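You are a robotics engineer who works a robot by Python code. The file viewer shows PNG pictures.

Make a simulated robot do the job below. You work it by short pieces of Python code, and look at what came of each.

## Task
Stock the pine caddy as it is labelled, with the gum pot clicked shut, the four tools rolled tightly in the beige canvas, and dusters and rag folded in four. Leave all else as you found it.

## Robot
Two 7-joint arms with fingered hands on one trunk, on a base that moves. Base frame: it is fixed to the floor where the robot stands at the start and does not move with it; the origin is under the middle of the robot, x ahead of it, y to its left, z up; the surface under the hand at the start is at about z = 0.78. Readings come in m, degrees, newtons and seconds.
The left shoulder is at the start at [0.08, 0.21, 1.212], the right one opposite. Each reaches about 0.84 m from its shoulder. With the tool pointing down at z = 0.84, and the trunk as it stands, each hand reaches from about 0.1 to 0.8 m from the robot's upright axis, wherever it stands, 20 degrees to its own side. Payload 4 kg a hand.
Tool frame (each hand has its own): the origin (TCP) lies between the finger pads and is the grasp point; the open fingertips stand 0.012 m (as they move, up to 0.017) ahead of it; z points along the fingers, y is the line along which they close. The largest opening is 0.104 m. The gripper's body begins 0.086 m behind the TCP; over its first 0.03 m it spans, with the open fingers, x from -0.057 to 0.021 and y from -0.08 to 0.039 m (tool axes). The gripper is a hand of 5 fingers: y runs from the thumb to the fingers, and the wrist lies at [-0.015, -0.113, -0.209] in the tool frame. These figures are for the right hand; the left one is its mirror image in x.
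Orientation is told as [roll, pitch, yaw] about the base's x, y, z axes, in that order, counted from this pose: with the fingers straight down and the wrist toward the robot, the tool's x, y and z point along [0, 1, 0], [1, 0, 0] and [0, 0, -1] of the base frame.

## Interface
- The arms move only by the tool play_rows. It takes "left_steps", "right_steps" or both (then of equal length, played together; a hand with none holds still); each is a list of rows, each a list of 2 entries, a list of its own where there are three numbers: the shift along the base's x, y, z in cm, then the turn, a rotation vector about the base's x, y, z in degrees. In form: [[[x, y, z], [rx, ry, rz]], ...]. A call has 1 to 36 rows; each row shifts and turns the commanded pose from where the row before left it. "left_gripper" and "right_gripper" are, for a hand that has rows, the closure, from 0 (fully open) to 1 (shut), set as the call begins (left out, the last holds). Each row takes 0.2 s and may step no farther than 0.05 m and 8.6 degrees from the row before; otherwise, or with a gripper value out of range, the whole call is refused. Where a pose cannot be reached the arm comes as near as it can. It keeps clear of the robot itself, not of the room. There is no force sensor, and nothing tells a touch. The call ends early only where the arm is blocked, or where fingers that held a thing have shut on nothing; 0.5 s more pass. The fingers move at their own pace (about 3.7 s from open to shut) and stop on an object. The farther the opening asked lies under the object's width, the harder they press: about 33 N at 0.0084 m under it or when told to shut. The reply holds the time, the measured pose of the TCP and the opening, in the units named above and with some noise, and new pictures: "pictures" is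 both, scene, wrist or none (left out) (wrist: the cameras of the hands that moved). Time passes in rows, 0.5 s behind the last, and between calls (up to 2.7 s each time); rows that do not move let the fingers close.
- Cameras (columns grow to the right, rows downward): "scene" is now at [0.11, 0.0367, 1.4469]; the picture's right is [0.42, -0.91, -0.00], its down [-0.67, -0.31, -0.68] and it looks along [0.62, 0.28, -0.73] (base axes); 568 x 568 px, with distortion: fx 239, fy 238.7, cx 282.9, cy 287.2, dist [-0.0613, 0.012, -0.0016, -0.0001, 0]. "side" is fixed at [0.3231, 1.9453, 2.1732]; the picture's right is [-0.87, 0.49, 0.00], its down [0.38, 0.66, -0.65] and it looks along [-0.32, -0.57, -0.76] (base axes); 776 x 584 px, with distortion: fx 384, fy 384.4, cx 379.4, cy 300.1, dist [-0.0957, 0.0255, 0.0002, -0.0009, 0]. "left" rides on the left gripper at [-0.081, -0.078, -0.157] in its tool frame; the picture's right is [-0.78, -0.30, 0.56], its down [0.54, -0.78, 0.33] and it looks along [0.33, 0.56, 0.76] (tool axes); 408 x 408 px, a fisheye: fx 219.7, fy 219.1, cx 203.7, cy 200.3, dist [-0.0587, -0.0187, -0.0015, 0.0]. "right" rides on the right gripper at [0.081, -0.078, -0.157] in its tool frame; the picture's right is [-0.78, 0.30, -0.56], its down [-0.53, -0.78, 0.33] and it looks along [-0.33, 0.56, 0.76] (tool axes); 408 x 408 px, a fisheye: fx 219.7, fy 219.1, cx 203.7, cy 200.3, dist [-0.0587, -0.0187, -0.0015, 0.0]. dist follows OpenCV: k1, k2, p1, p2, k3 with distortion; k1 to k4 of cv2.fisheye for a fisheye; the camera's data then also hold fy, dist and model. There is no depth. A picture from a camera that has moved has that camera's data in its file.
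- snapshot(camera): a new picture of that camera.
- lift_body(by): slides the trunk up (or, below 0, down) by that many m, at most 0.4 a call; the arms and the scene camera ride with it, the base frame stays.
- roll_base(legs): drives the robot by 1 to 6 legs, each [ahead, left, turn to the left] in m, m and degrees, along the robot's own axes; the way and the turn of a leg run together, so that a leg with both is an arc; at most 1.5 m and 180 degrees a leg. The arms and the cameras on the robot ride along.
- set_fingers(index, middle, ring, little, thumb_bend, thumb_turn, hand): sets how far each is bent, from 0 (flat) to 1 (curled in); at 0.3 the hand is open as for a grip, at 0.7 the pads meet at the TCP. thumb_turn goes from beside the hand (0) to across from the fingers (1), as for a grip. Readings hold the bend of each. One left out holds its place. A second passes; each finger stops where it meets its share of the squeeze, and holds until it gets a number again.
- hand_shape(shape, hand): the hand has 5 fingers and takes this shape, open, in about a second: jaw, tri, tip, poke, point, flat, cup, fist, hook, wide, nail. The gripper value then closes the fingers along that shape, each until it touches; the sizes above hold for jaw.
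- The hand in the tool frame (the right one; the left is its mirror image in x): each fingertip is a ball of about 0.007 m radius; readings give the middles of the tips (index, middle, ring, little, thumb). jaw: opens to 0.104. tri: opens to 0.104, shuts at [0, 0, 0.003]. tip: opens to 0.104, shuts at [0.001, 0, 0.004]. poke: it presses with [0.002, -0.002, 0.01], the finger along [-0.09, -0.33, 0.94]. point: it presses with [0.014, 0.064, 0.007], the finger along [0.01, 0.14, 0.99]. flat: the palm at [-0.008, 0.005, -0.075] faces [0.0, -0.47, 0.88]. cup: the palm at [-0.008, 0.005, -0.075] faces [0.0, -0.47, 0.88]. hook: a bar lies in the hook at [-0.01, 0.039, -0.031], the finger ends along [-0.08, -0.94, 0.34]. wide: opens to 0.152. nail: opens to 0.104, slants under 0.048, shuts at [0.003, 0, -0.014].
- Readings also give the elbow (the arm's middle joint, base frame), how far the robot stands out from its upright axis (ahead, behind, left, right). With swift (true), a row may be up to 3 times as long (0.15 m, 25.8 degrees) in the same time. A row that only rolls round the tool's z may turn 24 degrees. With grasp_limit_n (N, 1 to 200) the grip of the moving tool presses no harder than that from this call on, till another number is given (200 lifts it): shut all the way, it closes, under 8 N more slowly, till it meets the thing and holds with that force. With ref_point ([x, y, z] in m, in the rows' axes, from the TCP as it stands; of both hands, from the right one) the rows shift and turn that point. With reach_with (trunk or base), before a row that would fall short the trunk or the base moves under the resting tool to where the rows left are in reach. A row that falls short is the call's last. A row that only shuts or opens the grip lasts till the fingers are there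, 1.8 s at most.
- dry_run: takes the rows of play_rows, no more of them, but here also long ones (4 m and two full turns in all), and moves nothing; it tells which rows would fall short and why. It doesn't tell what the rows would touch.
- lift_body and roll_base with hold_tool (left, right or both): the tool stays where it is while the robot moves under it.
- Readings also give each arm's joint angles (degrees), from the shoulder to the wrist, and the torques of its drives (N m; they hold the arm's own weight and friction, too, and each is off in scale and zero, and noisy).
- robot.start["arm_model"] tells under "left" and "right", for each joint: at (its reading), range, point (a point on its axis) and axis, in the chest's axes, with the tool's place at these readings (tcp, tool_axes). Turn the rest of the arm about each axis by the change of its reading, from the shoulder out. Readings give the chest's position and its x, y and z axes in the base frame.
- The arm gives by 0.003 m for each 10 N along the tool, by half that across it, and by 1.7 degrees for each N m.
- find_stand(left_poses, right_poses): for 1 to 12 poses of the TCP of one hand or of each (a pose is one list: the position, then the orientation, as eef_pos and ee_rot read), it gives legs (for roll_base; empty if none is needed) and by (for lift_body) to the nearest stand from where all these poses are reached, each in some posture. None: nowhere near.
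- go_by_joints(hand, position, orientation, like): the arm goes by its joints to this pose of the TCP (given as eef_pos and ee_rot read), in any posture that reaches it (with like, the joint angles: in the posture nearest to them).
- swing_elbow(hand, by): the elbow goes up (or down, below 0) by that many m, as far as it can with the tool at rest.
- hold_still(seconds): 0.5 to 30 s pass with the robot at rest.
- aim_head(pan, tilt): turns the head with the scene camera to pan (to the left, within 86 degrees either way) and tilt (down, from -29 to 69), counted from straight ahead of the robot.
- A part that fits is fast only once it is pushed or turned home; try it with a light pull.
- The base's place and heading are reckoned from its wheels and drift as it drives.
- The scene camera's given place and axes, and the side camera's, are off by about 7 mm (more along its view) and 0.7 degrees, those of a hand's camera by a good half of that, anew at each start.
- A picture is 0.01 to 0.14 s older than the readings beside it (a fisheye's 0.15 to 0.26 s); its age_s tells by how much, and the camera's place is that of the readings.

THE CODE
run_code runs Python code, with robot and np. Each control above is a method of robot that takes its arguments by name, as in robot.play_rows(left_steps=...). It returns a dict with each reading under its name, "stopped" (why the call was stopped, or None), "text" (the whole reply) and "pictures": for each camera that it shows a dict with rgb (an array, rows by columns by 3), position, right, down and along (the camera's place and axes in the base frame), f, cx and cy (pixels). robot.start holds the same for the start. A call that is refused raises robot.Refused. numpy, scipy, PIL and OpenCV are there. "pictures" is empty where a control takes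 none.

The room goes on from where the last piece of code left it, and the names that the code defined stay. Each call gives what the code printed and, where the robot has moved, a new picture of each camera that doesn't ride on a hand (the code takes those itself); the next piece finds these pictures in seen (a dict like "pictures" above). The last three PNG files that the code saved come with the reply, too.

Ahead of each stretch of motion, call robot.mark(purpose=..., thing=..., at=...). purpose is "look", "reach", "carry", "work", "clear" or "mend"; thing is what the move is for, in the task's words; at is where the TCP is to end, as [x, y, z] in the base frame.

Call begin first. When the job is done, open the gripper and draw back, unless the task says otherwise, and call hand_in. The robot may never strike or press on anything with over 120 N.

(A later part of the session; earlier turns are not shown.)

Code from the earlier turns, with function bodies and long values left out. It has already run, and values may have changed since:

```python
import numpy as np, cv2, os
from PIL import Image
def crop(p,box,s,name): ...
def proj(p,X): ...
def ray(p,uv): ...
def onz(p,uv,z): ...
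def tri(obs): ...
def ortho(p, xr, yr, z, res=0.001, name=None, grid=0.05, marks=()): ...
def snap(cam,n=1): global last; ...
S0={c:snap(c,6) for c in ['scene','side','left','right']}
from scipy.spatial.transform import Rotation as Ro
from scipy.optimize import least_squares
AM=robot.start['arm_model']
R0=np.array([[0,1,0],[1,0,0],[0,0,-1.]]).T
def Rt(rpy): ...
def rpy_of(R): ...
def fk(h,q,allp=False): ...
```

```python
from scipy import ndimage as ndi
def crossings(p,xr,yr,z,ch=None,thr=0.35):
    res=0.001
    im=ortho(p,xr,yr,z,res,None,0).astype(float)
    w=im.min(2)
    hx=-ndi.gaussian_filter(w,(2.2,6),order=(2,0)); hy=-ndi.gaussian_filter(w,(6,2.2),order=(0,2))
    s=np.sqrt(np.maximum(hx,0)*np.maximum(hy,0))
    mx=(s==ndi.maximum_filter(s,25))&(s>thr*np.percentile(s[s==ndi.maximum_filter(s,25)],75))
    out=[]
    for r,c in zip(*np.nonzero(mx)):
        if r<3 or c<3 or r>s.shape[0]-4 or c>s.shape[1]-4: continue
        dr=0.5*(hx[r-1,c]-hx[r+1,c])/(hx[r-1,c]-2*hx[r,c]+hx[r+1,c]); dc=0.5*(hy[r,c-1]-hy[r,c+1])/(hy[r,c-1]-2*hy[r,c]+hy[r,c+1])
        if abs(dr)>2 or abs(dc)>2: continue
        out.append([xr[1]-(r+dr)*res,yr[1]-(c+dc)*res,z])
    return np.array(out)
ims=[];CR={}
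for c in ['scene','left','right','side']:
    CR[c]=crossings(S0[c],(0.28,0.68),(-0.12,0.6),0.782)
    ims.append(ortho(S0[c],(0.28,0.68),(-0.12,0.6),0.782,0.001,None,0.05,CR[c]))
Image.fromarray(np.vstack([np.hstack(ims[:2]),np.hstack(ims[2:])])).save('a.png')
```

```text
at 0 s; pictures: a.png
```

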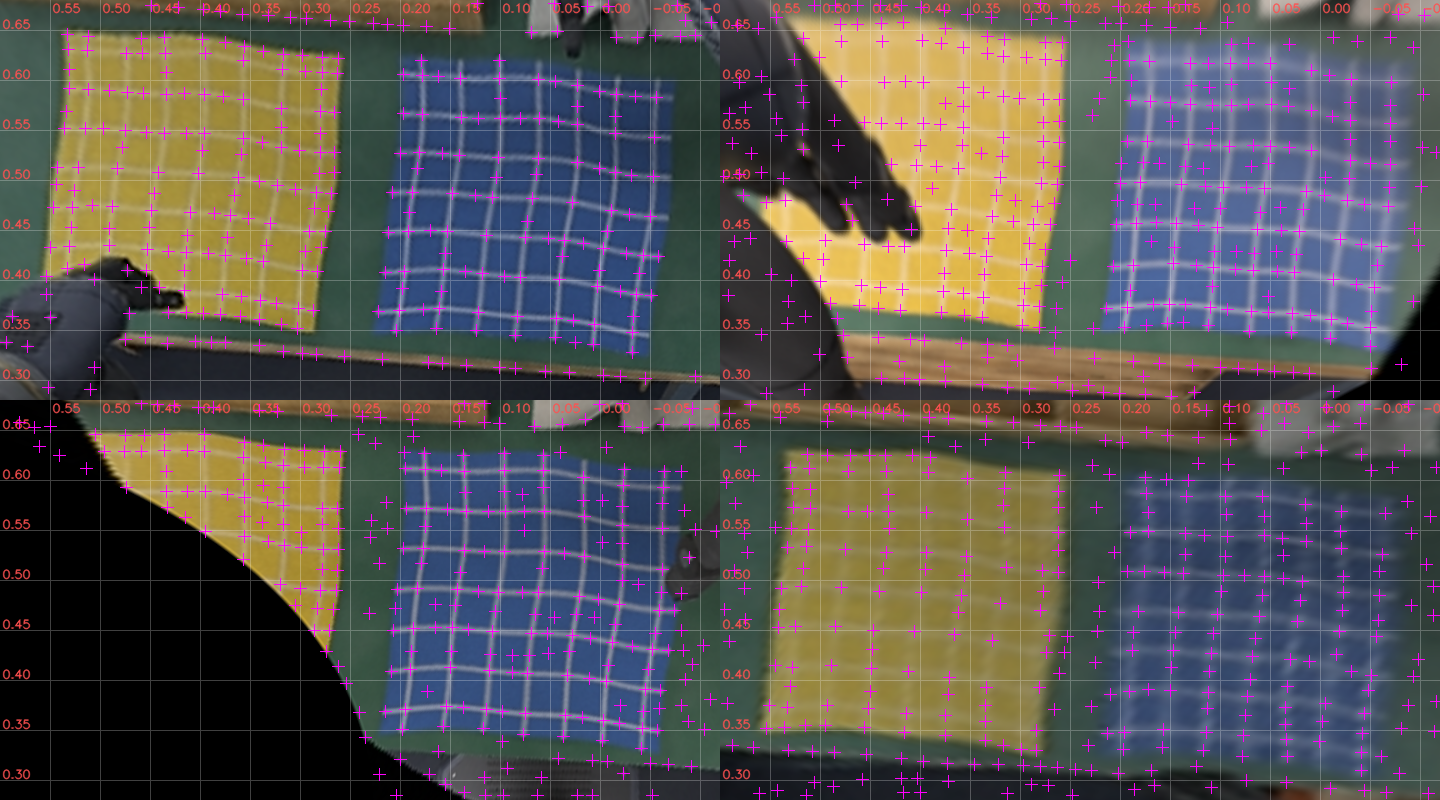

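```python
CAL={c:np.zeros(6) for c in ['scene','side','left','right']}
def corr(p,cam=None,cal=None):
    cam=cam or p['cam']; x=(cal or CAL)[cam]
    q=dict(p); 
    raw=p.get('raw') or {k:np.array(p[k],float) for k in ['position','right','down','along']}
    M=np.stack([raw['right'],raw['down'],raw['along']],1)
    U,_,Vt=np.linalg.svd(M); M=U@Vt
    M2=M@Ro.from_rotvec(x[3:]).as_matrix()
    q['position']=raw['position']+M@x[:3]; q['right'],q['down'],q['along']=M2.T
    q['raw']=raw; q['cam']=cam
    return q
for c in S0: S0[c]=corr(S0[c],c)
def feat(im):
    w=im.astype(np.float32).min(2)
    return ndi.gaussian_filter(w,1.5)-ndi.gaussian_filter(w,8)
def match(pa,pb,pts,z,half=22,srch=14,thr=0.7,off=(0,0),res=0.001):
    out=[]
    pa=corr(pa);pb=corr(pb)
    for (x,y) in pts:
        H=(half+srch+10)*res
        A=ortho(pa,(x-H+1e-6,x+H),(y-H+1e-6,y+H),z,res,None,0); B=ortho(pb,(x+off[0]-H+1e-6,x+off[0]+H),(y+off[1]-H+1e-6,y+off[1]+H),z,res,None,0)
        c=half+srch+10
        if (A.max(2)[c-half:c+half+1,c-half:c+half+1]<4).any() or (B.max(2)[10:-10,10:-10]<4).any(): continue
        fa=feat(A)[c-half:c+half+1,c-half:c+half+1]; fb=feat(B)[10:2*c-9,10:2*c-9]
        r=cv2.matchTemplate(fb,fa,cv2.TM_CCOEFF_NORMED)
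        i,j=np.unravel_index(r.argmax(),r.shape)
        if r[i,j]<thr or i in(0,r.shape[0]-1) or j in(0,r.shape[1]-1): continue
        cx_=r[i-1,j]-2*r[i,j]+r[i+1,j]; cy_=r[i,j-1]-2*r[i,j]+r[i,j+1]
        if cx_>-0.008 or cy_>-0.008: continue
        di=i-srch+0.5*(r[i-1,j]-r[i+1,j])/cx_; dj=j-srch+0.5*(r[i,j-1]-r[i,j+1])/cy_
        out.append((proj(pa,[x,y,z]),proj(pb,[x+off[0]-di*res,y+off[1]-dj*res,z])))
    return out
gp=[(x,y) for x in np.arange(0.36,0.63,0.035) for y in np.arange(-0.04,0.54,0.035)]
OBS=[]
def addobs(pa,pb,pts,z,**k):
    m=match(pa,pb,pts,z,**k)
    if m: OBS.append((pa,pb,np.array([a for a,b in m]),np.array([b for a,b in m])))
    print(pa['cam'],pb['cam'],len(m))
addobs(S0['right'],S0['scene'],gp,0.782); addobs(S0['left'],S0['scene'],gp,0.782); addobs(S0['right'],S0['left'],gp,0.782)
addobs(S0['scene'],S0['side'],gp,0.782,off=(-0.02,-0.008),thr=0.6)
def onz_(p,uv,z):
    d=ray(p,uv); o=np.asarray(p['position']); return o+d*((z-o[2])/d[:,2])[:,None]
CAMS=['scene','side','left','right']
def fitcal(x0=None,zprior=(0.782,0.005)):
    def un(v): return {c:v[6*i:6*i+6] for i,c in enumerate(CAMS)},v[24]
    def f(v):
        cal,z=un(v); r=[]
        for pa,pb,ua,ub in OBS:
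            a=corr(pa,None,cal);b=corr(pb,None,cal)
            Xa=onz_(a,ua,z);Xb=onz_(b,ub,z); Xm=(Xa+Xb)/2
            e=np.concatenate([(proj(a,Xm)-ua).ravel(),(proj(b,Xm)-ub).ravel()])/0.35
            r.append(np.sign(e)*np.sqrt(2*(np.sqrt(1+e*e)-1))*min(1,np.sqrt(12/len(ua))))
        for c in CAMS:
            k=1 if c in('scene','side') else 0.55
            r.append(cal[c][:3]/(k*np.array([0.004,0.004,0.006]))); r.append(cal[c][3:]/(k*np.radians(0.45)))
        r.append([(z-zprior[0])/zprior[1]])
        return np.concatenate(r)
    v0=np.concatenate([CAL[c] for c in CAMS]+[[0.782]])
    s=least_squares(f,v0,x_scale=0.005); cal,z=un(s.x)
    sd=np.sqrt(np.diag(np.linalg.inv(s.jac.T@s.jac)))
    for i,c in enumerate(CAMS): CAL[c]=cal[c]; print(c,np.round(cal[c][:3]*1000,1),np.round(np.degrees(cal[c][3:]),2),'sd',np.round(sd[6*i:6*i+3]*1000,1))
    print('z',round(z,4),'+-',round(sd[24],4),'cost',round(s.cost,1),'n',len(s.fun))
    return z
ZC=fitcal()
for c in S0: S0[c]=corr(S0[c])
ims=[ortho(S0[c],(0.28,0.68),(-0.12,0.6),ZC,0.001,None,0.05) for c in ['scene','left','right','side']]
Image.fromarray(np.vstack([np.hstack(ims[:2]),np.hstack(ims[2:])])).save('a.png')
```

```text
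right scene 78
left scene 75
right left 79
scene side 119
scene [  2.4  -0.8 -10.4] [ 0.25 -0.   -0.6 ] sd [2.8 2.8 2.6]
side [-1.4 -0.4 -0.2] [-0.09 -0.48 -0.19] sd [3.8 3.8 5.7]
left [0.9 0.8 5.8] [-0.04  0.03 -0.06] sd [1.7 1.7 2.1]
right [-0.3 -0.2 -2.2] [-0.16 -0.03  0.2 ] sd [1.8 1.7 2.1]
z 0.7859 +- 0.0023 cost 12.2 n 1429
at 0 s; pictures: a.png
```

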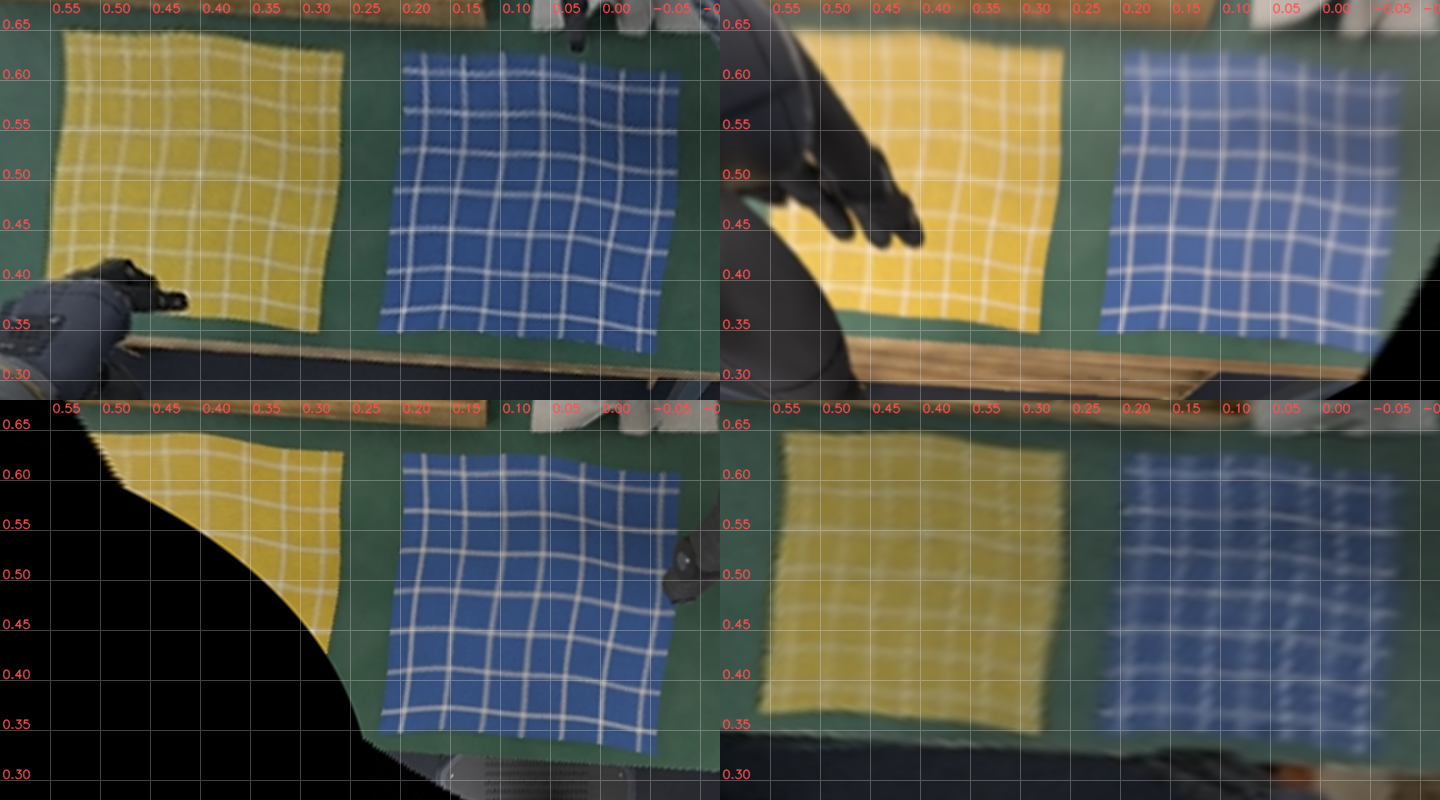

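```python
from scipy.spatial.transform import Slerp
from scipy.interpolate import PchipInterpolator
ST=dict(robot.start)
CMD={h:(np.array(ST[h+'_eef_pos']),Rt(ST[h+'_ee_rot'])) for h in ['left','right']}
def upd(r):
    for k,v in r.items():
        if k not in('pictures','text'): ST[k]=v
    return r
def sync(h=None):
    for k in ([h] if h else ['left','right']): CMD[k]=(np.array(ST[k+'_eef_pos']),Rt(ST[k+'_ee_rot']))
def RR(o): 
    o=np.asarray(o,float); return o if o.shape==(3,3) else Rt(o)
def dense(h,wps,N=400):
    Ps=[CMD[h][0]]+[np.asarray(w[0],float) for w in wps]; Rs=[CMD[h][1]]
    for w in wps: Rs.append(Rs[-1] if w[1] is None else RR(w[1]))
    return np.array(Ps),Ro.from_matrix(np.array(Rs))
def plan(W,v=0.03,w=7.0,n=None,ease=True,smooth=True):
    # W: {hand:[(pos,ori),...]} same number of waypoints; v m/row, w deg/row
    D={h:dense(h,W[h]) for h in W}
    seg=np.max([np.maximum(np.linalg.norm(np.diff(P_,axis=0),axis=1)/v,np.degrees((R_[1:]*R_[:-1].inv()).magnitude())/w) for P_,R_ in D.values()],0)
    seg=np.maximum(seg,1e-3); s=np.concatenate([[0],np.cumsum(seg)])
    n0=n or max(1,int(np.ceil(s[-1]*(1.2 if ease else 1)-1e-6)))
    for n_ in range(n0,400):
        t=np.linspace(0,1,n_+1)
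        if ease and n_>=4: t=0.55*t+0.45*(0.5-0.5*np.cos(np.pi*t))
        t=np.clip(t*s[-1],0,s[-1]); out={}; ok=True
        for h,(P_,R_) in D.items():
            pp=PchipInterpolator(s,P_)(t) if (smooth and len(s)>2) else np.stack([np.interp(t,s,P_[:,k]) for k in range(3)],1)
            rr=Slerp(s,R_)(t); dp=np.diff(pp,axis=0); dr=(rr[1:]*rr[:-1].inv()).as_rotvec(degrees=True)
            if np.linalg.norm(dp,axis=1).max()>0.049 or np.linalg.norm(dr,axis=1).max()>8.5: ok=False
            out[h]=[[list(map(float,a*100)),list(map(float,b))] for a,b in zip(dp,dr)]
        if ok: return out
def status(hs=('left','right')):
    for h in hs:
        print(h,'pos',ST[h+'_eef_pos'],'rot',ST[h+'_ee_rot'],'gap',ST[h+'_finger_gap'],'err mm',np.round((np.array(ST[h+'_eef_pos'])-CMD[h][0])*1000,1),'q',ST[h+'_joint angles'],'tq',ST[h+'_joint torques'])
def play(rows,g=None,quiet=False,**kw):
    n=len(next(iter(rows.values()))); r=None
    for i in range(0,n,36):
        a={h+'_steps':rows[h][i:i+36] for h in rows}
        if g and i==0: a.update({h+'_gripper':float(g[h]) for h in g})
        r=upd(robot.play_rows(**a,**kw))
        for h in rows:
            p,R=CMD[h]
            for d,w_ in rows[h][i:i+36]: p=p+np.array(d)/100; R=Ro.from_rotvec(w_,degrees=True).as_matrix()@R
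            CMD[h]=(p,R)
        if r['stopped']:
            print('STOPPED',r['stopped']); status(list(rows))
            for h in rows: sync(h)
            raise RuntimeError('stopped')
    if not quiet: status(list(rows))
    return r
def go(W,g=None,v=0.03,w=7.0,n=None,ease=True,smooth=True,quiet=False,**kw): return play(plan(W,v,w,n,ease,smooth),g,quiet,**kw)
def dry(W,**k):
    rows=plan(W,v=0.045,w=8,ease=False,**k); n=len(next(iter(rows.values())))
    if n>36:
        m=int(np.ceil(n/36)); 
        for h in rows:
            o=[]
            for i in range(0,n,m):
                R=Ro.identity(); d=np.zeros(3)
                for a,b in rows[h][i:i+m]: d+=a; R=Ro.from_rotvec(b,degrees=True)*R
                o.append([list(map(float,d)),list(map(float,R.as_rotvec(degrees=True)))])
            rows[h]=o
    r=robot.dry_run(**{h+'_steps':rows[h] for h in rows}); print(r['text'])
def snap(cam,n=3):
    ims=[]
    for i in range(n):
        p=robot.snapshot(camera=cam)['pictures'][cam]; ims.append(np.asarray(p['rgb']).astype(float))
    p=dict(p); p['rgb']=np.clip(np.mean(ims,0)+0.5,0,255).astype(np.uint8)
    return corr(p,cam)
def ori(yaw=0,pitch=0,roll=0):
    # pitch>0: fingers point forward; roll about the hand's own forward axis
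    return Ro.from_euler('ZYX',[yaw,-pitch,roll],degrees=True).as_matrix()@R0
print(np.round(ori(0,30,0)[:,2],2),np.round(ori(0,0,10)[:,2],2))
gL=np.array([0.488,0.186]); gR=np.array([0.469,-0.040])
dry({'left':[([*gL,0.86],ori(-4.5,0,-3)),([*gL,0.795],None)],'right':[([*gR,0.86],ori(-4.5,0,3)),([*gR,0.795],None)]})
```

```text
[ 0.5   0.   -0.87] [ 0.    0.17 -0.98]
every row is in reach
left fingertips at the last pose, as now bent (base frame): [[0.544, 0.175, 0.793], [0.547, 0.191, 0.791], [0.549, 0.208, 0.794], [0.547, 0.225, 0.812], [0.428, 0.19, 0.793]]
right fingertips at the last pose, as now bent (base frame): [[0.526, -0.039, 0.793], [0.526, -0.056, 0.791], [0.525, -0.073, 0.794], [0.521, -0.089, 0.812], [0.409, -0.036, 0.794]]
at 0 s; pictures: scene, side
```

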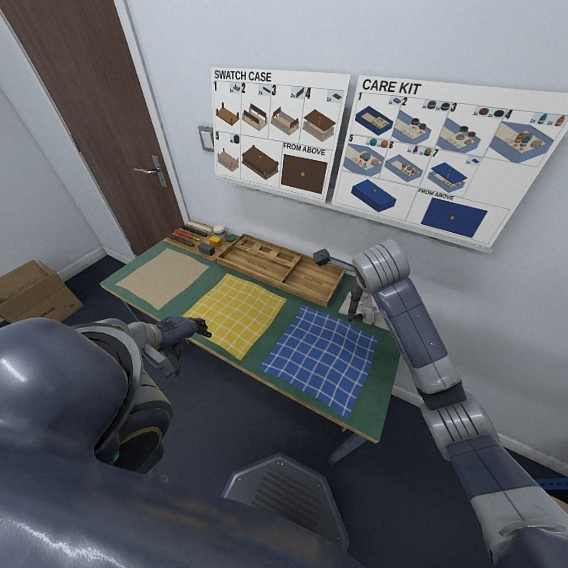

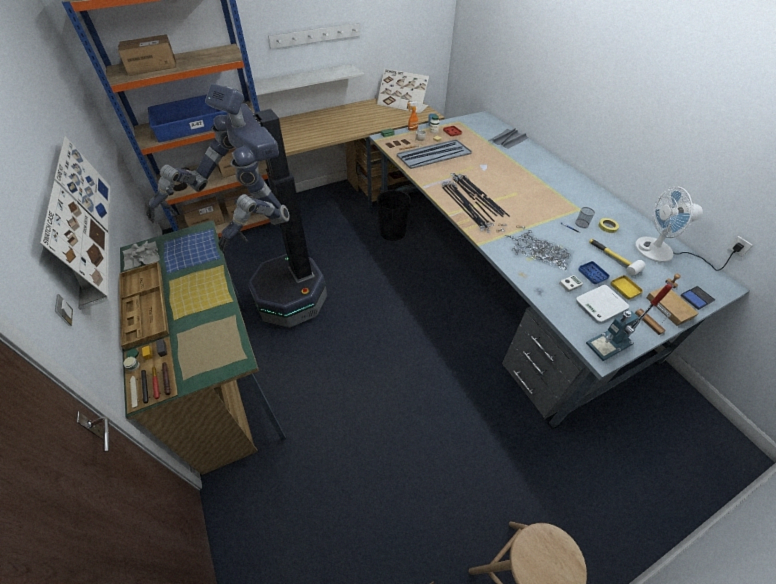

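```python
robot.mark(purpose='reach',thing='blue duster',at=[0.488,0.186,0.80])
r=go({'left':[([0.42,0.24,0.90],ori(-3,0,-1)),([*gL,0.835],ori(-4.5,0,-2))],'right':[([0.485,-0.04,0.92],ori(-3,0,1)),([*gR,0.835],ori(-4.5,0,2))]},g={'left':0.55,'right':0.55})
print(r['text'])
S1={c:snap(c,4) for c in ['scene','left','right']}
Image.fromarray(np.hstack([S1['left']['rgb'],S1['right']['rgb']])).resize((1632,816),Image.LANCZOS).save('c.png')
```

```text
left pos [0.4868, 0.1858, 0.836] rot [-1.8, 0.0, -4.3] gap 0.0468 err mm [-1.2 -0.2  1. ] q [-45.4, 12.8, 53.1, 104.1, 0.0, -76.0, -14.0] tq [-0.5, 5.18, -0.69, 6.22, 0.34, 0.82, 0.02]
right pos [0.4683, -0.0408, 0.8357] rot [1.9, -0.2, -4.6] gap 0.0472 err mm [-0.7 -0.8  0.7] q [13.6, 17.4, -52.5, 100.1, -10.9, -82.7, 45.0] tq [0.02, 7.04, 0.87, 5.78, -0.53, 0.63, -0.1]
time_s: 3.8
left_eef_pos: [0.4868, 0.1858, 0.836]
left_ee_rot: [-1.8, 0.0, -4.3]
left_finger_gap: 0.0468
left_shape: jaw
left_bend: [0.52, 0.52, 0.52, 0.52, 0.51, 1.0]
left_fingertips: [[-0.0057, 0.0301, 0.0041], [0.0098, 0.0316, 0.0037], [0.0273, 0.0309, 0.0], [0.0426, 0.033, -0.0119], [0.0001, -0.0323, 0.0022]]
left_joint angles: [-45.4, 12.8, 53.1, 104.1, 0.0, -76.0, -14.0]
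left_joint torques: [-0.5, 5.18, -0.69, 6.22, 0.34, 0.82, 0.02]
left_elbow: [0.107, 0.16, 0.917]
right_eef_pos: [0.4683, -0.0408, 0.8357]
right_ee_rot: [1.9, -0.2, -4.6]
right_finger_gap: 0.0472
right_shape: jaw
right_bend: [0.52, 0.52, 0.52, 0.52, 0.51, 1.0]
right_fingertips: [[0.0066, 0.0301, 0.0036], [-0.0105, 0.0317, 0.0033], [-0.0271, 0.0315, -0.0005], [-0.0423, 0.0329, -0.0125], [0.0001, -0.0315, 0.0033]]
right_joint angles: [13.6, 17.4, -52.5, 100.1, -10.9, -82.7, 45.0]
right_joint torques: [0.02, 7.04, 0.87, 5.78, -0.53, 0.63, -0.1]
right_elbow: [0.152, -0.244, 0.923]
left joints allow a turn about the tool's z of: [200.0, -190.0]
right joints allow a turn about the tool's z of: [60.0, -220.0]
trunk travel left (down, up): [-0.587, 0.253]
robot x, y, heading: [0.0007, 0.002, -0.0]
stands out: [0.55, 0.27, 0.3, 0.31]
chest position: [0.0024, 0.0001, 1.2123]
chest axes: [[1.0, 0.0, -0.002], [0.0, 1.0, -0.0001], [0.002, 0.0001, 1.0]]
head pan, tilt: [24.7, 47.0]
at 4 s; pictures: scene, side, c.png
```

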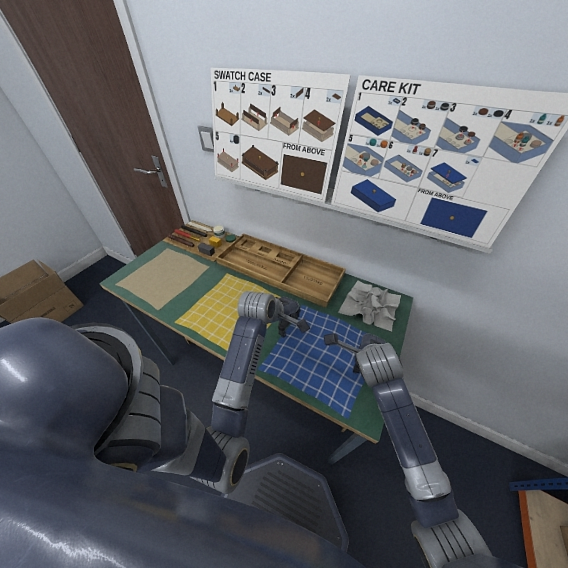

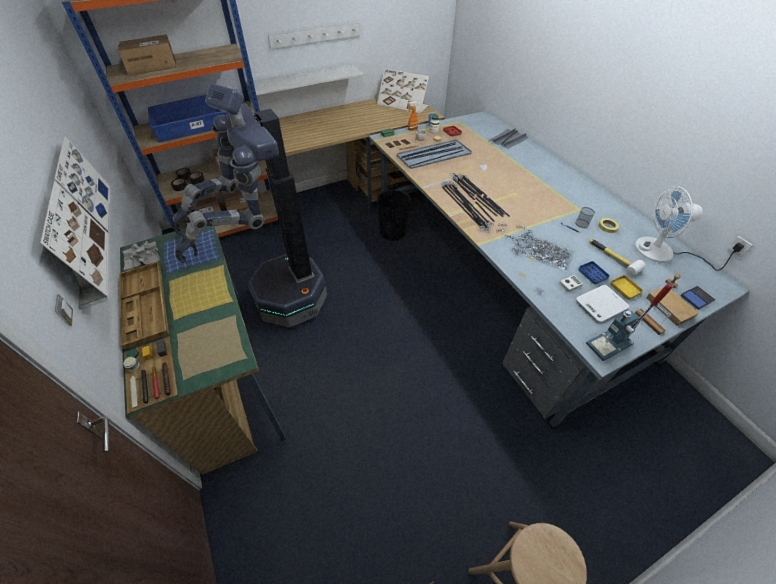

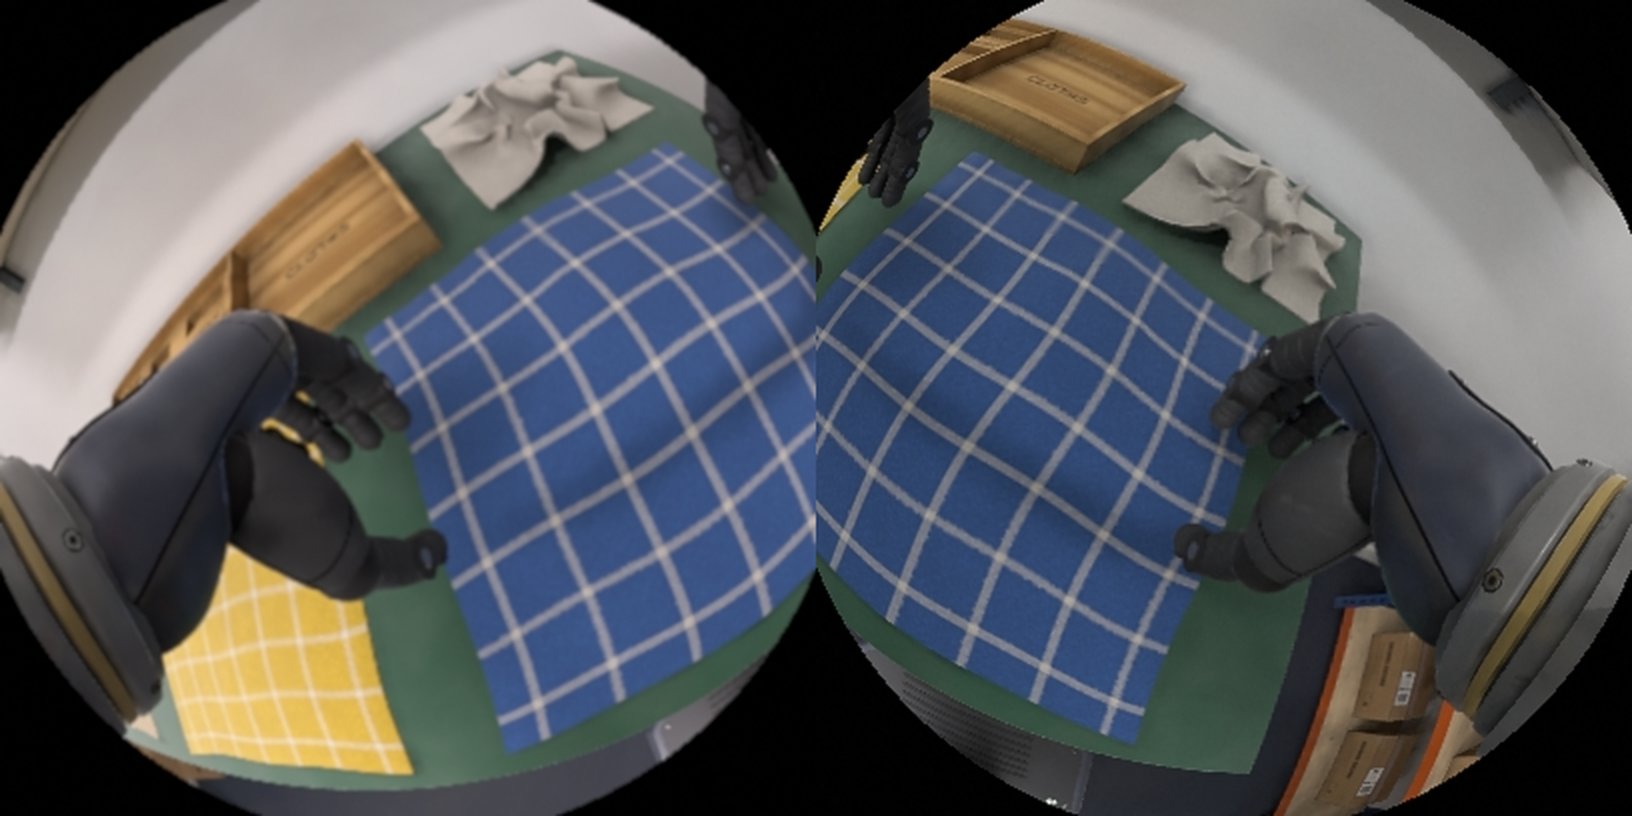

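```python
for i in range(3):
    p=robot.snapshot(camera='left')['pictures']['left']; print(p['position'],p['along'])
addobs(S1['left'],S0['right'],gp,ZC);addobs(S1['right'],S0['right'],gp,ZC);addobs(S1['left'],S0['left'],gp,ZC);addobs(S1['left'],S1['right'],gp,ZC);addobs(S1['right'],S0['scene'],gp,ZC);addobs(S1['left'],S0['scene'],gp,ZC)
ZC=fitcal()
for S in(S0,S1):
    for c in S: S[c]=corr(S[c])
ims=[ortho(p,(0.28,0.88),(-0.2,0.35),ZC,0.001,None,0.05,[gL,gR]) for p in [S1['left'],S1['right'],S1['scene']]]
Image.fromarray(np.hstack(ims)).save('a.png')
def showtips(p,h,st=None):
    st=st or ST
    R=Rt(st[h+'_ee_rot']); T=np.array(st[h+'_eef_pos'])+np.array(st[h+'_fingertips'])@R.T
    return T,proj(p,T)
ims=[]
for h in ['left','right']:
    T,uv=showtips(S1[h],h); im=cv2.resize(S1[h]['rgb'],None,fx=4,fy=4,interpolation=cv2.INTER_CUBIC)
    for t,u in zip(T,uv): cv2.circle(im,(int((u[0]+.5)*4),int((u[1]+.5)*4)),int(4*220*0.007/np.linalg.norm(t-S1[h]['position'])),(255,0,0),1)
    ims.append(im[600:1250,500:1150])
Image.fromarray(np.hstack(ims)).save('b.png')
```

```text
[0.4043 0.1158 0.9956] [ 0.578   0.2678 -0.7709]
[0.4043 0.1158 0.9956] [ 0.578   0.2678 -0.7709]
[0.4043 0.1158 0.9956] [ 0.578   0.2678 -0.7709]
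left right 54
right right 53
left left 80
left right 39
right scene 53
left scene 79
scene [  1.1  -0.2 -13.2] [ 0.18  0.13 -0.64] sd [2.3 2.5 1.9]
side [-0.6 -0.  -0.9] [-0.06 -0.45 -0.19] sd [3.7 3.6 5.4]
left [1.8 3.  6. ] [ 0.14  0.2  -0.11] sd [1.4 1.4 1.8]
right [-0.4 -0.9 -2.9] [-0.48  0.12 -0.01] sd [1.4 1.4 1.9]
z 0.7849 +- 0.0018 cost 24.9 n 2861
at 4 s; pictures: a.png, b.png
```

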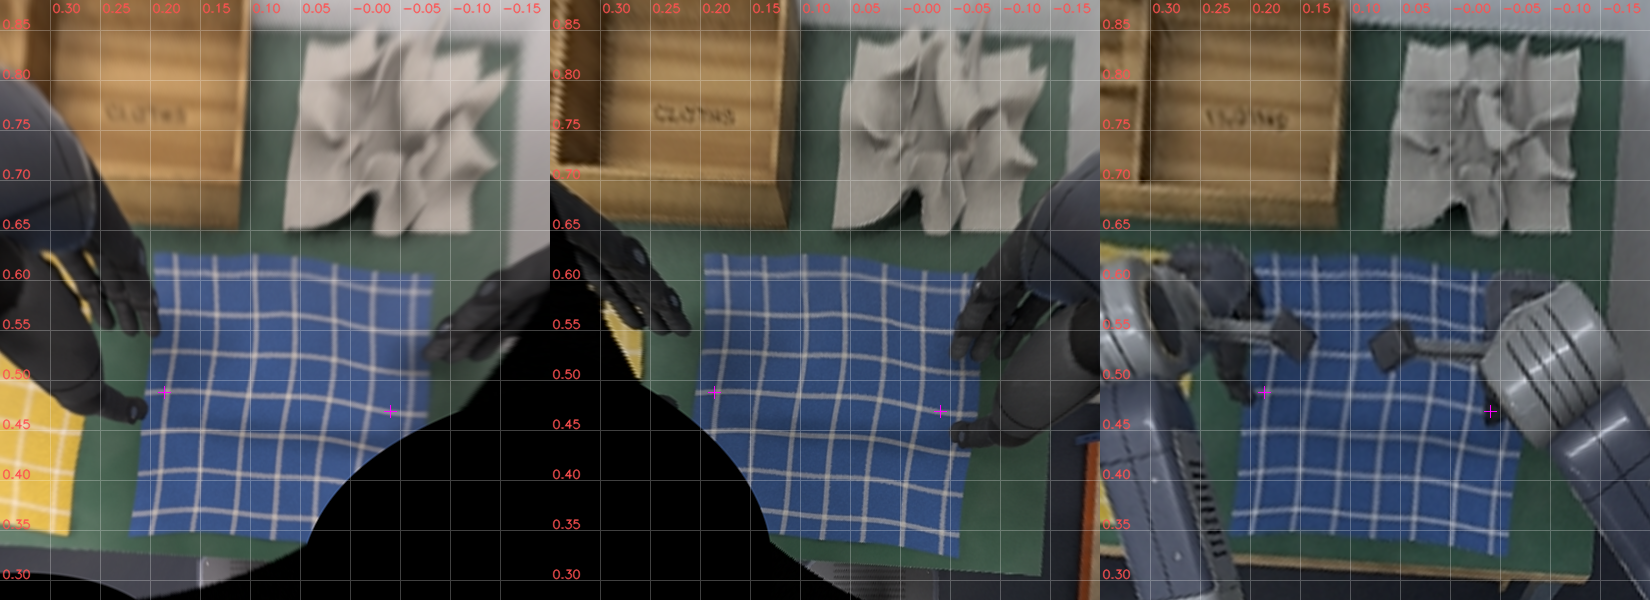

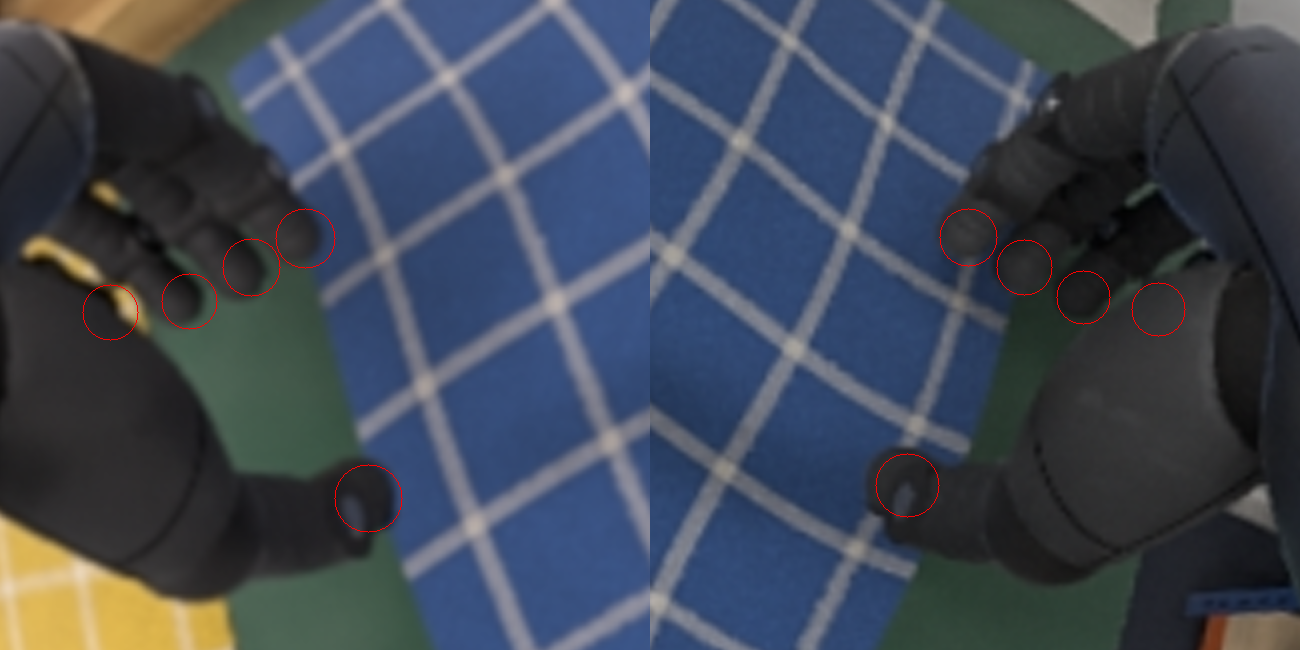

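```python
TIPOBS=[]
for h,off in [('left',[(-9,-2),(-10,0),(-8,-2),None,(-6,-6)]),('right',[(0,0),(0,1),(-2,-2),None,(-8,-5)])]:
    T,uv=showtips(S1[h],h)
    for t,u,o in zip(T,uv,off):
        if o is not None: TIPOBS.append((S1[h],t,u+np.array(o)/4))
def fitcal(zprior=(0.783,0.005)):
    def un(v): return {c:v[6*i:6*i+6] for i,c in enumerate(CAMS)},v[24]
    def f(v):
        cal,z=un(v); r=[]
        for pa,pb,ua,ub in OBS:
            a=corr(pa,None,cal);b=corr(pb,None,cal)
            Xa=onz_(a,ua,z);Xb=onz_(b,ub,z); Xm=(Xa+Xb)/2
            e=np.concatenate([(proj(a,Xm)-ua).ravel(),(proj(b,Xm)-ub).ravel()])/0.35
            r.append(np.sign(e)*np.sqrt(2*(np.sqrt(1+e*e)-1))*min(1,np.sqrt(12/len(ua))))
        for p,t,u in TIPOBS: r.append((proj(corr(p,None,cal),t)-u)/1.0)
        for c in CAMS:
            k=1 if c in('scene','side') else 0.55
            r.append(cal[c][:3]/(k*np.array([0.004,0.004,0.008]))); r.append(cal[c][3:]/(k*np.radians(0.45)))
        r.append([(z-zprior[0])/zprior[1]])
        return np.concatenate(r)
    v0=np.concatenate([CAL[c] for c in CAMS]+[[0.782]])
    s=least_squares(f,v0,x_scale=0.005); cal,z=un(s.x)
    sd=np.sqrt(np.diag(np.linalg.inv(s.jac.T@s.jac)))
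    for i,c in enumerate(CAMS): CAL[c]=cal[c]; print(c,np.round(cal[c][:3]*1000,1),np.round(np.degrees(cal[c][3:]),2),'sd',np.round(sd[6*i:6*i+3]*1000,1))
    print('z',round(z,4),'+-',round(sd[24],4),'cost',round(s.cost,1),'n',len(s.fun))
    return z
ZC=fitcal()
def jac(h,q):
    P0,R_=fk(h,q); J=np.zeros((6,7))
    for i in range(7):
        q2=np.array(q,float); q2[i]+=0.01; P1,R1=fk(h,q2)
        J[:3,i]=(P1-P0)/np.radians(0.01); J[3:,i]=Ro.from_matrix(R1@R_.T).as_rotvec()/np.radians(0.01)
    return J
REF={}
def setref(hs=('left','right')):
    for h in hs: REF[h]=np.array(ST[h+'_joint torques'])
def force(h):
    J=jac(h,ST[h+'_joint angles'])[:3]; d=np.array(ST[h+'_joint torques'])-REF[h]
    wt=np.array([1,1,1,1,3,3,3.])
    return np.round(-np.linalg.lstsq(J.T*wt[:,None],d*wt,rcond=None)[0],1)
def rep(hs=('left','right')):
    for h in hs: print(h[0],'cmd z %.4f'%CMD[h][0][2],'err',np.round((np.array(ST[h+'_eef_pos'])-CMD[h][0])*1000,1),'F',force(h),'gap',ST[h+'_finger_gap'],'tipz',np.round(np.array(ST[h+'_fingertips'])[:,2]*1000,1),'tipy',np.round(np.array(ST[h+'_fingertips'])[:,1]*1000,1))
gL=np.array([0.488,0.185]); gR=np.array([0.469,-0.050])
go({'left':[([*gL,0.801],None)],'right':[([*gR,0.801],None)]},v=0.012,quiet=True); setref(); rep()
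for z in [0.797,0.794]:
    go({'left':[([*gL,z],None)],'right':[([*gR,z],None)]},v=0.004,ease=False,quiet=True); rep()
```

```text
scene [  1.8   0.5 -13.5] [ 0.15  0.12 -0.67] sd [2.1 2.3 1.1]
side [-0.6 -0.3 -0.5] [-0.04 -0.43 -0.21] sd [3.6 3.6 6.7]
left [3.  3.1 5.9] [ 0.12  0.22 -0.13] sd [0.4 0.4 0.8]
right [ 0.2  0.1 -2.2] [-0.5   0.05 -0.04] sd [0.5 0.4 0.7]
z 0.7843 +- 0.0007 cost 28.5 n 2877
l cmd z 0.8010 err [-1.3 -0.3  0.4] F [-0. -0. -0.] gap 0.0468 tipz [  4.1   3.7   0.  -11.9   2.2] tipy [ 30.1  31.6  30.9  33.  -32.3]
r cmd z 0.8010 err [-1.1 -1.   1.3] F [-0. -0. -0.] gap 0.0472 tipz [  3.6   3.3  -0.5 -12.5   3.3] tipy [ 30.1  31.7  31.5  32.9 -31.5]
l cmd z 0.7970 err [-1.4 -0.5  0.6] F [-0.8  0.3  0.9] gap 0.0468 tipz [  4.1   3.7   0.  -11.9   2.2] tipy [ 30.1  31.6  30.9  33.  -32.3]
r cmd z 0.7970 err [-1.3 -1.3  1.1] F [-0.   0.3 -0.5] gap 0.0472 tipz [  3.6   3.3  -0.5 -12.5   3.3] tipy [ 30.1  31.7  31.5  32.9 -31.5]
l cmd z 0.7940 err [-0.7 -0.4  0.9] F [-0.4  0.2  0.2] gap 0.0468 tipz [  4.1   3.7   0.  -11.9   2.2] tipy [ 30.1  31.6  30.9  33.  -32.3]
r cmd z 0.7940 err [-0.8 -0.9  1.1] F [-0.1 -0.1 -0.6] gap 0.0472 tipz [  3.6   3.3  -0.5 -12.5   3.3] tipy [ 30.1  31.7  31.5  32.9 -31.5]
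at 6 s; pictures: scene, side
```

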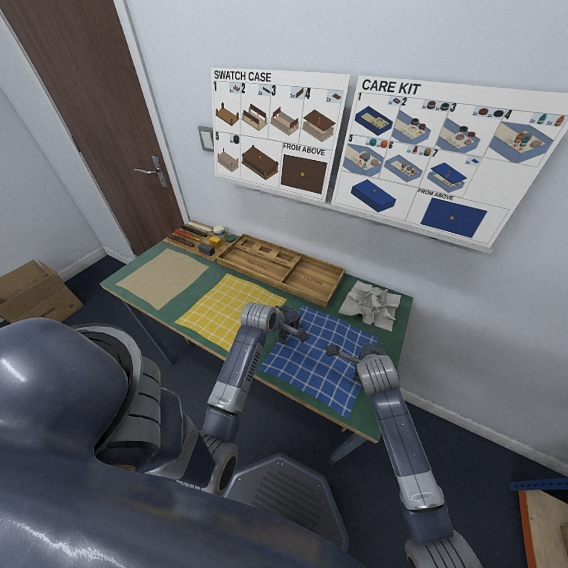

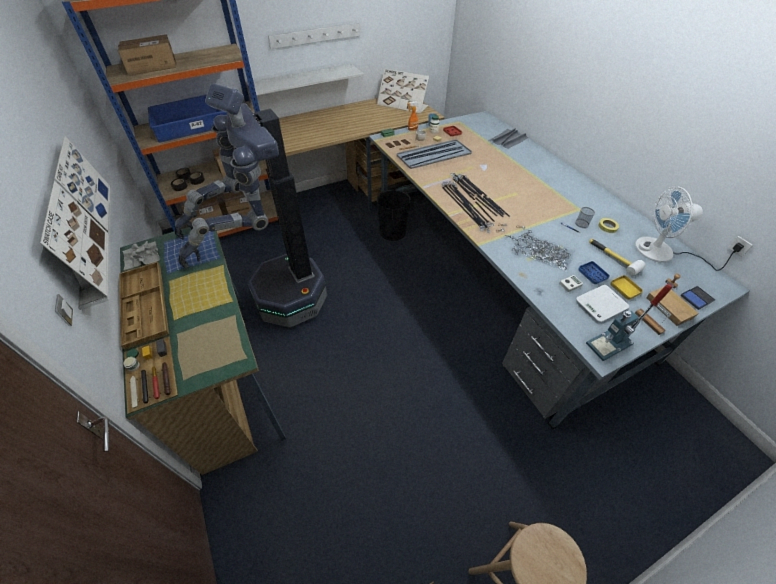

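```python
for z in [0.792,0.790]:
    go({'left':[([*gL,z],None)],'right':[([*gR,z],None)]},v=0.004,ease=False,quiet=True); rep()
    if min(force('left')[2],force('right')[2])>2.5: break
def wr(name='c.png',hs=('left','right'),s=2,n=2,box=None):
    global WR
    WR={h:snap(h,n) for h in hs}
    ims=[WR[h]['rgb'] if box is None else WR[h]['rgb'][box[1]:box[3],box[0]:box[2]] for h in hs]
    im=np.hstack(ims); Image.fromarray(im).resize((int(im.shape[1]*s),int(im.shape[0]*s)),Image.LANCZOS).save(name)
wr()
```

```text
l cmd z 0.7920 err [-0.6 -0.2  1.1] F [-0.3 -0.   0.9] gap 0.0468 tipz [  4.1   3.7   0.  -11.9   2.2] tipy [ 30.1  31.6  30.9  33.  -32.3]
r cmd z 0.7920 err [-0.6 -1.   0.9] F [ 0.5  0.5 -0. ] gap 0.0472 tipz [  3.6   3.3  -0.5 -12.5   3.3] tipy [ 30.1  31.7  31.5  32.9 -31.5]
l cmd z 0.7900 err [-0.5 -0.4  2.3] F [-0.2  0.8  4.2] gap 0.0472 tipz [  3.3   3.2   0.  -11.9   2.2] tipy [ 30.6  29.8  30.9  33.  -32.3]
r cmd z 0.7900 err [-0.7 -0.9  2.5] F [ 0.7 -0.   2.8] gap 0.0472 tipz [  3.6   3.3  -0.5 -12.5   3.3] tipy [ 30.1  31.7  31.5  32.9 -31.5]
at 7 s; pictures: scene, side, c.png
```

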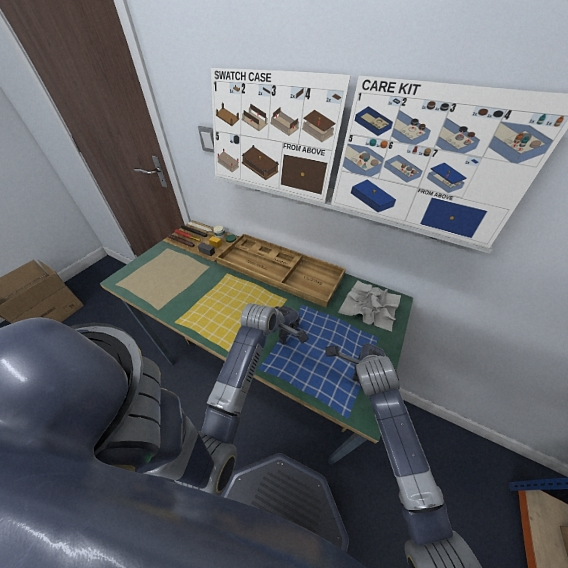

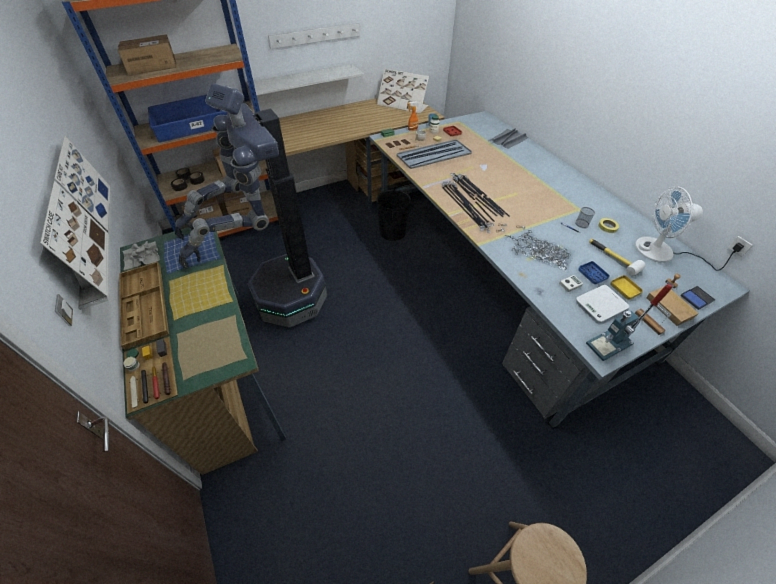

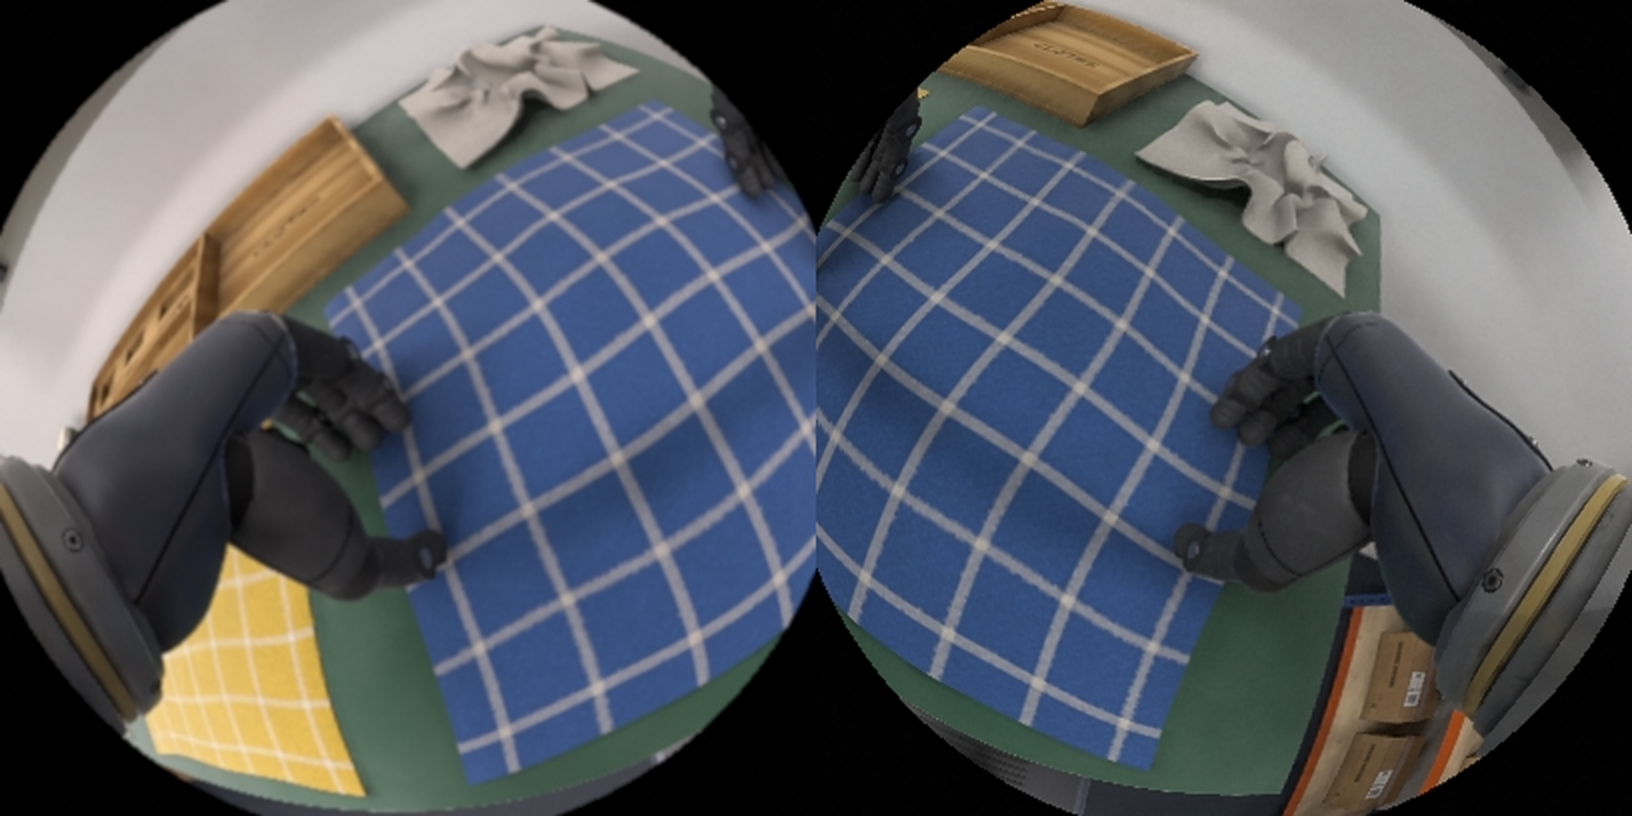

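```python
Z0=[[0,0,0],[0,0,0]]
def grip(g,n=1,**kw): return play({h:[Z0]*n for h in g},g,quiet=True,**kw)
robot.mark(purpose='work',thing='blue duster',at=[0.488,0.185,0.79])
grip({'left':1,'right':1},1); rep(); print(ST['time_s'])
wr()
```

```text
l cmd z 0.7900 err [-1.2 -1.   2.6] F [-1.  -0.5  4.6] gap 0.0 tipz [  3.6   4.4   0.4 -11.9  -2.6] tipy [1.2 5.  0.  1.2 4.8]
r cmd z 0.7900 err [-2.   0.   2.5] F [-0.6  0.7  3.3] gap 0.0 tipz [  4.1   3.3  -0.6 -11.8   3. ] tipy [ 1.9 -0.3  0.2  1.8 -9.3]
10.5
at 14 s; pictures: scene, side, c.png
```

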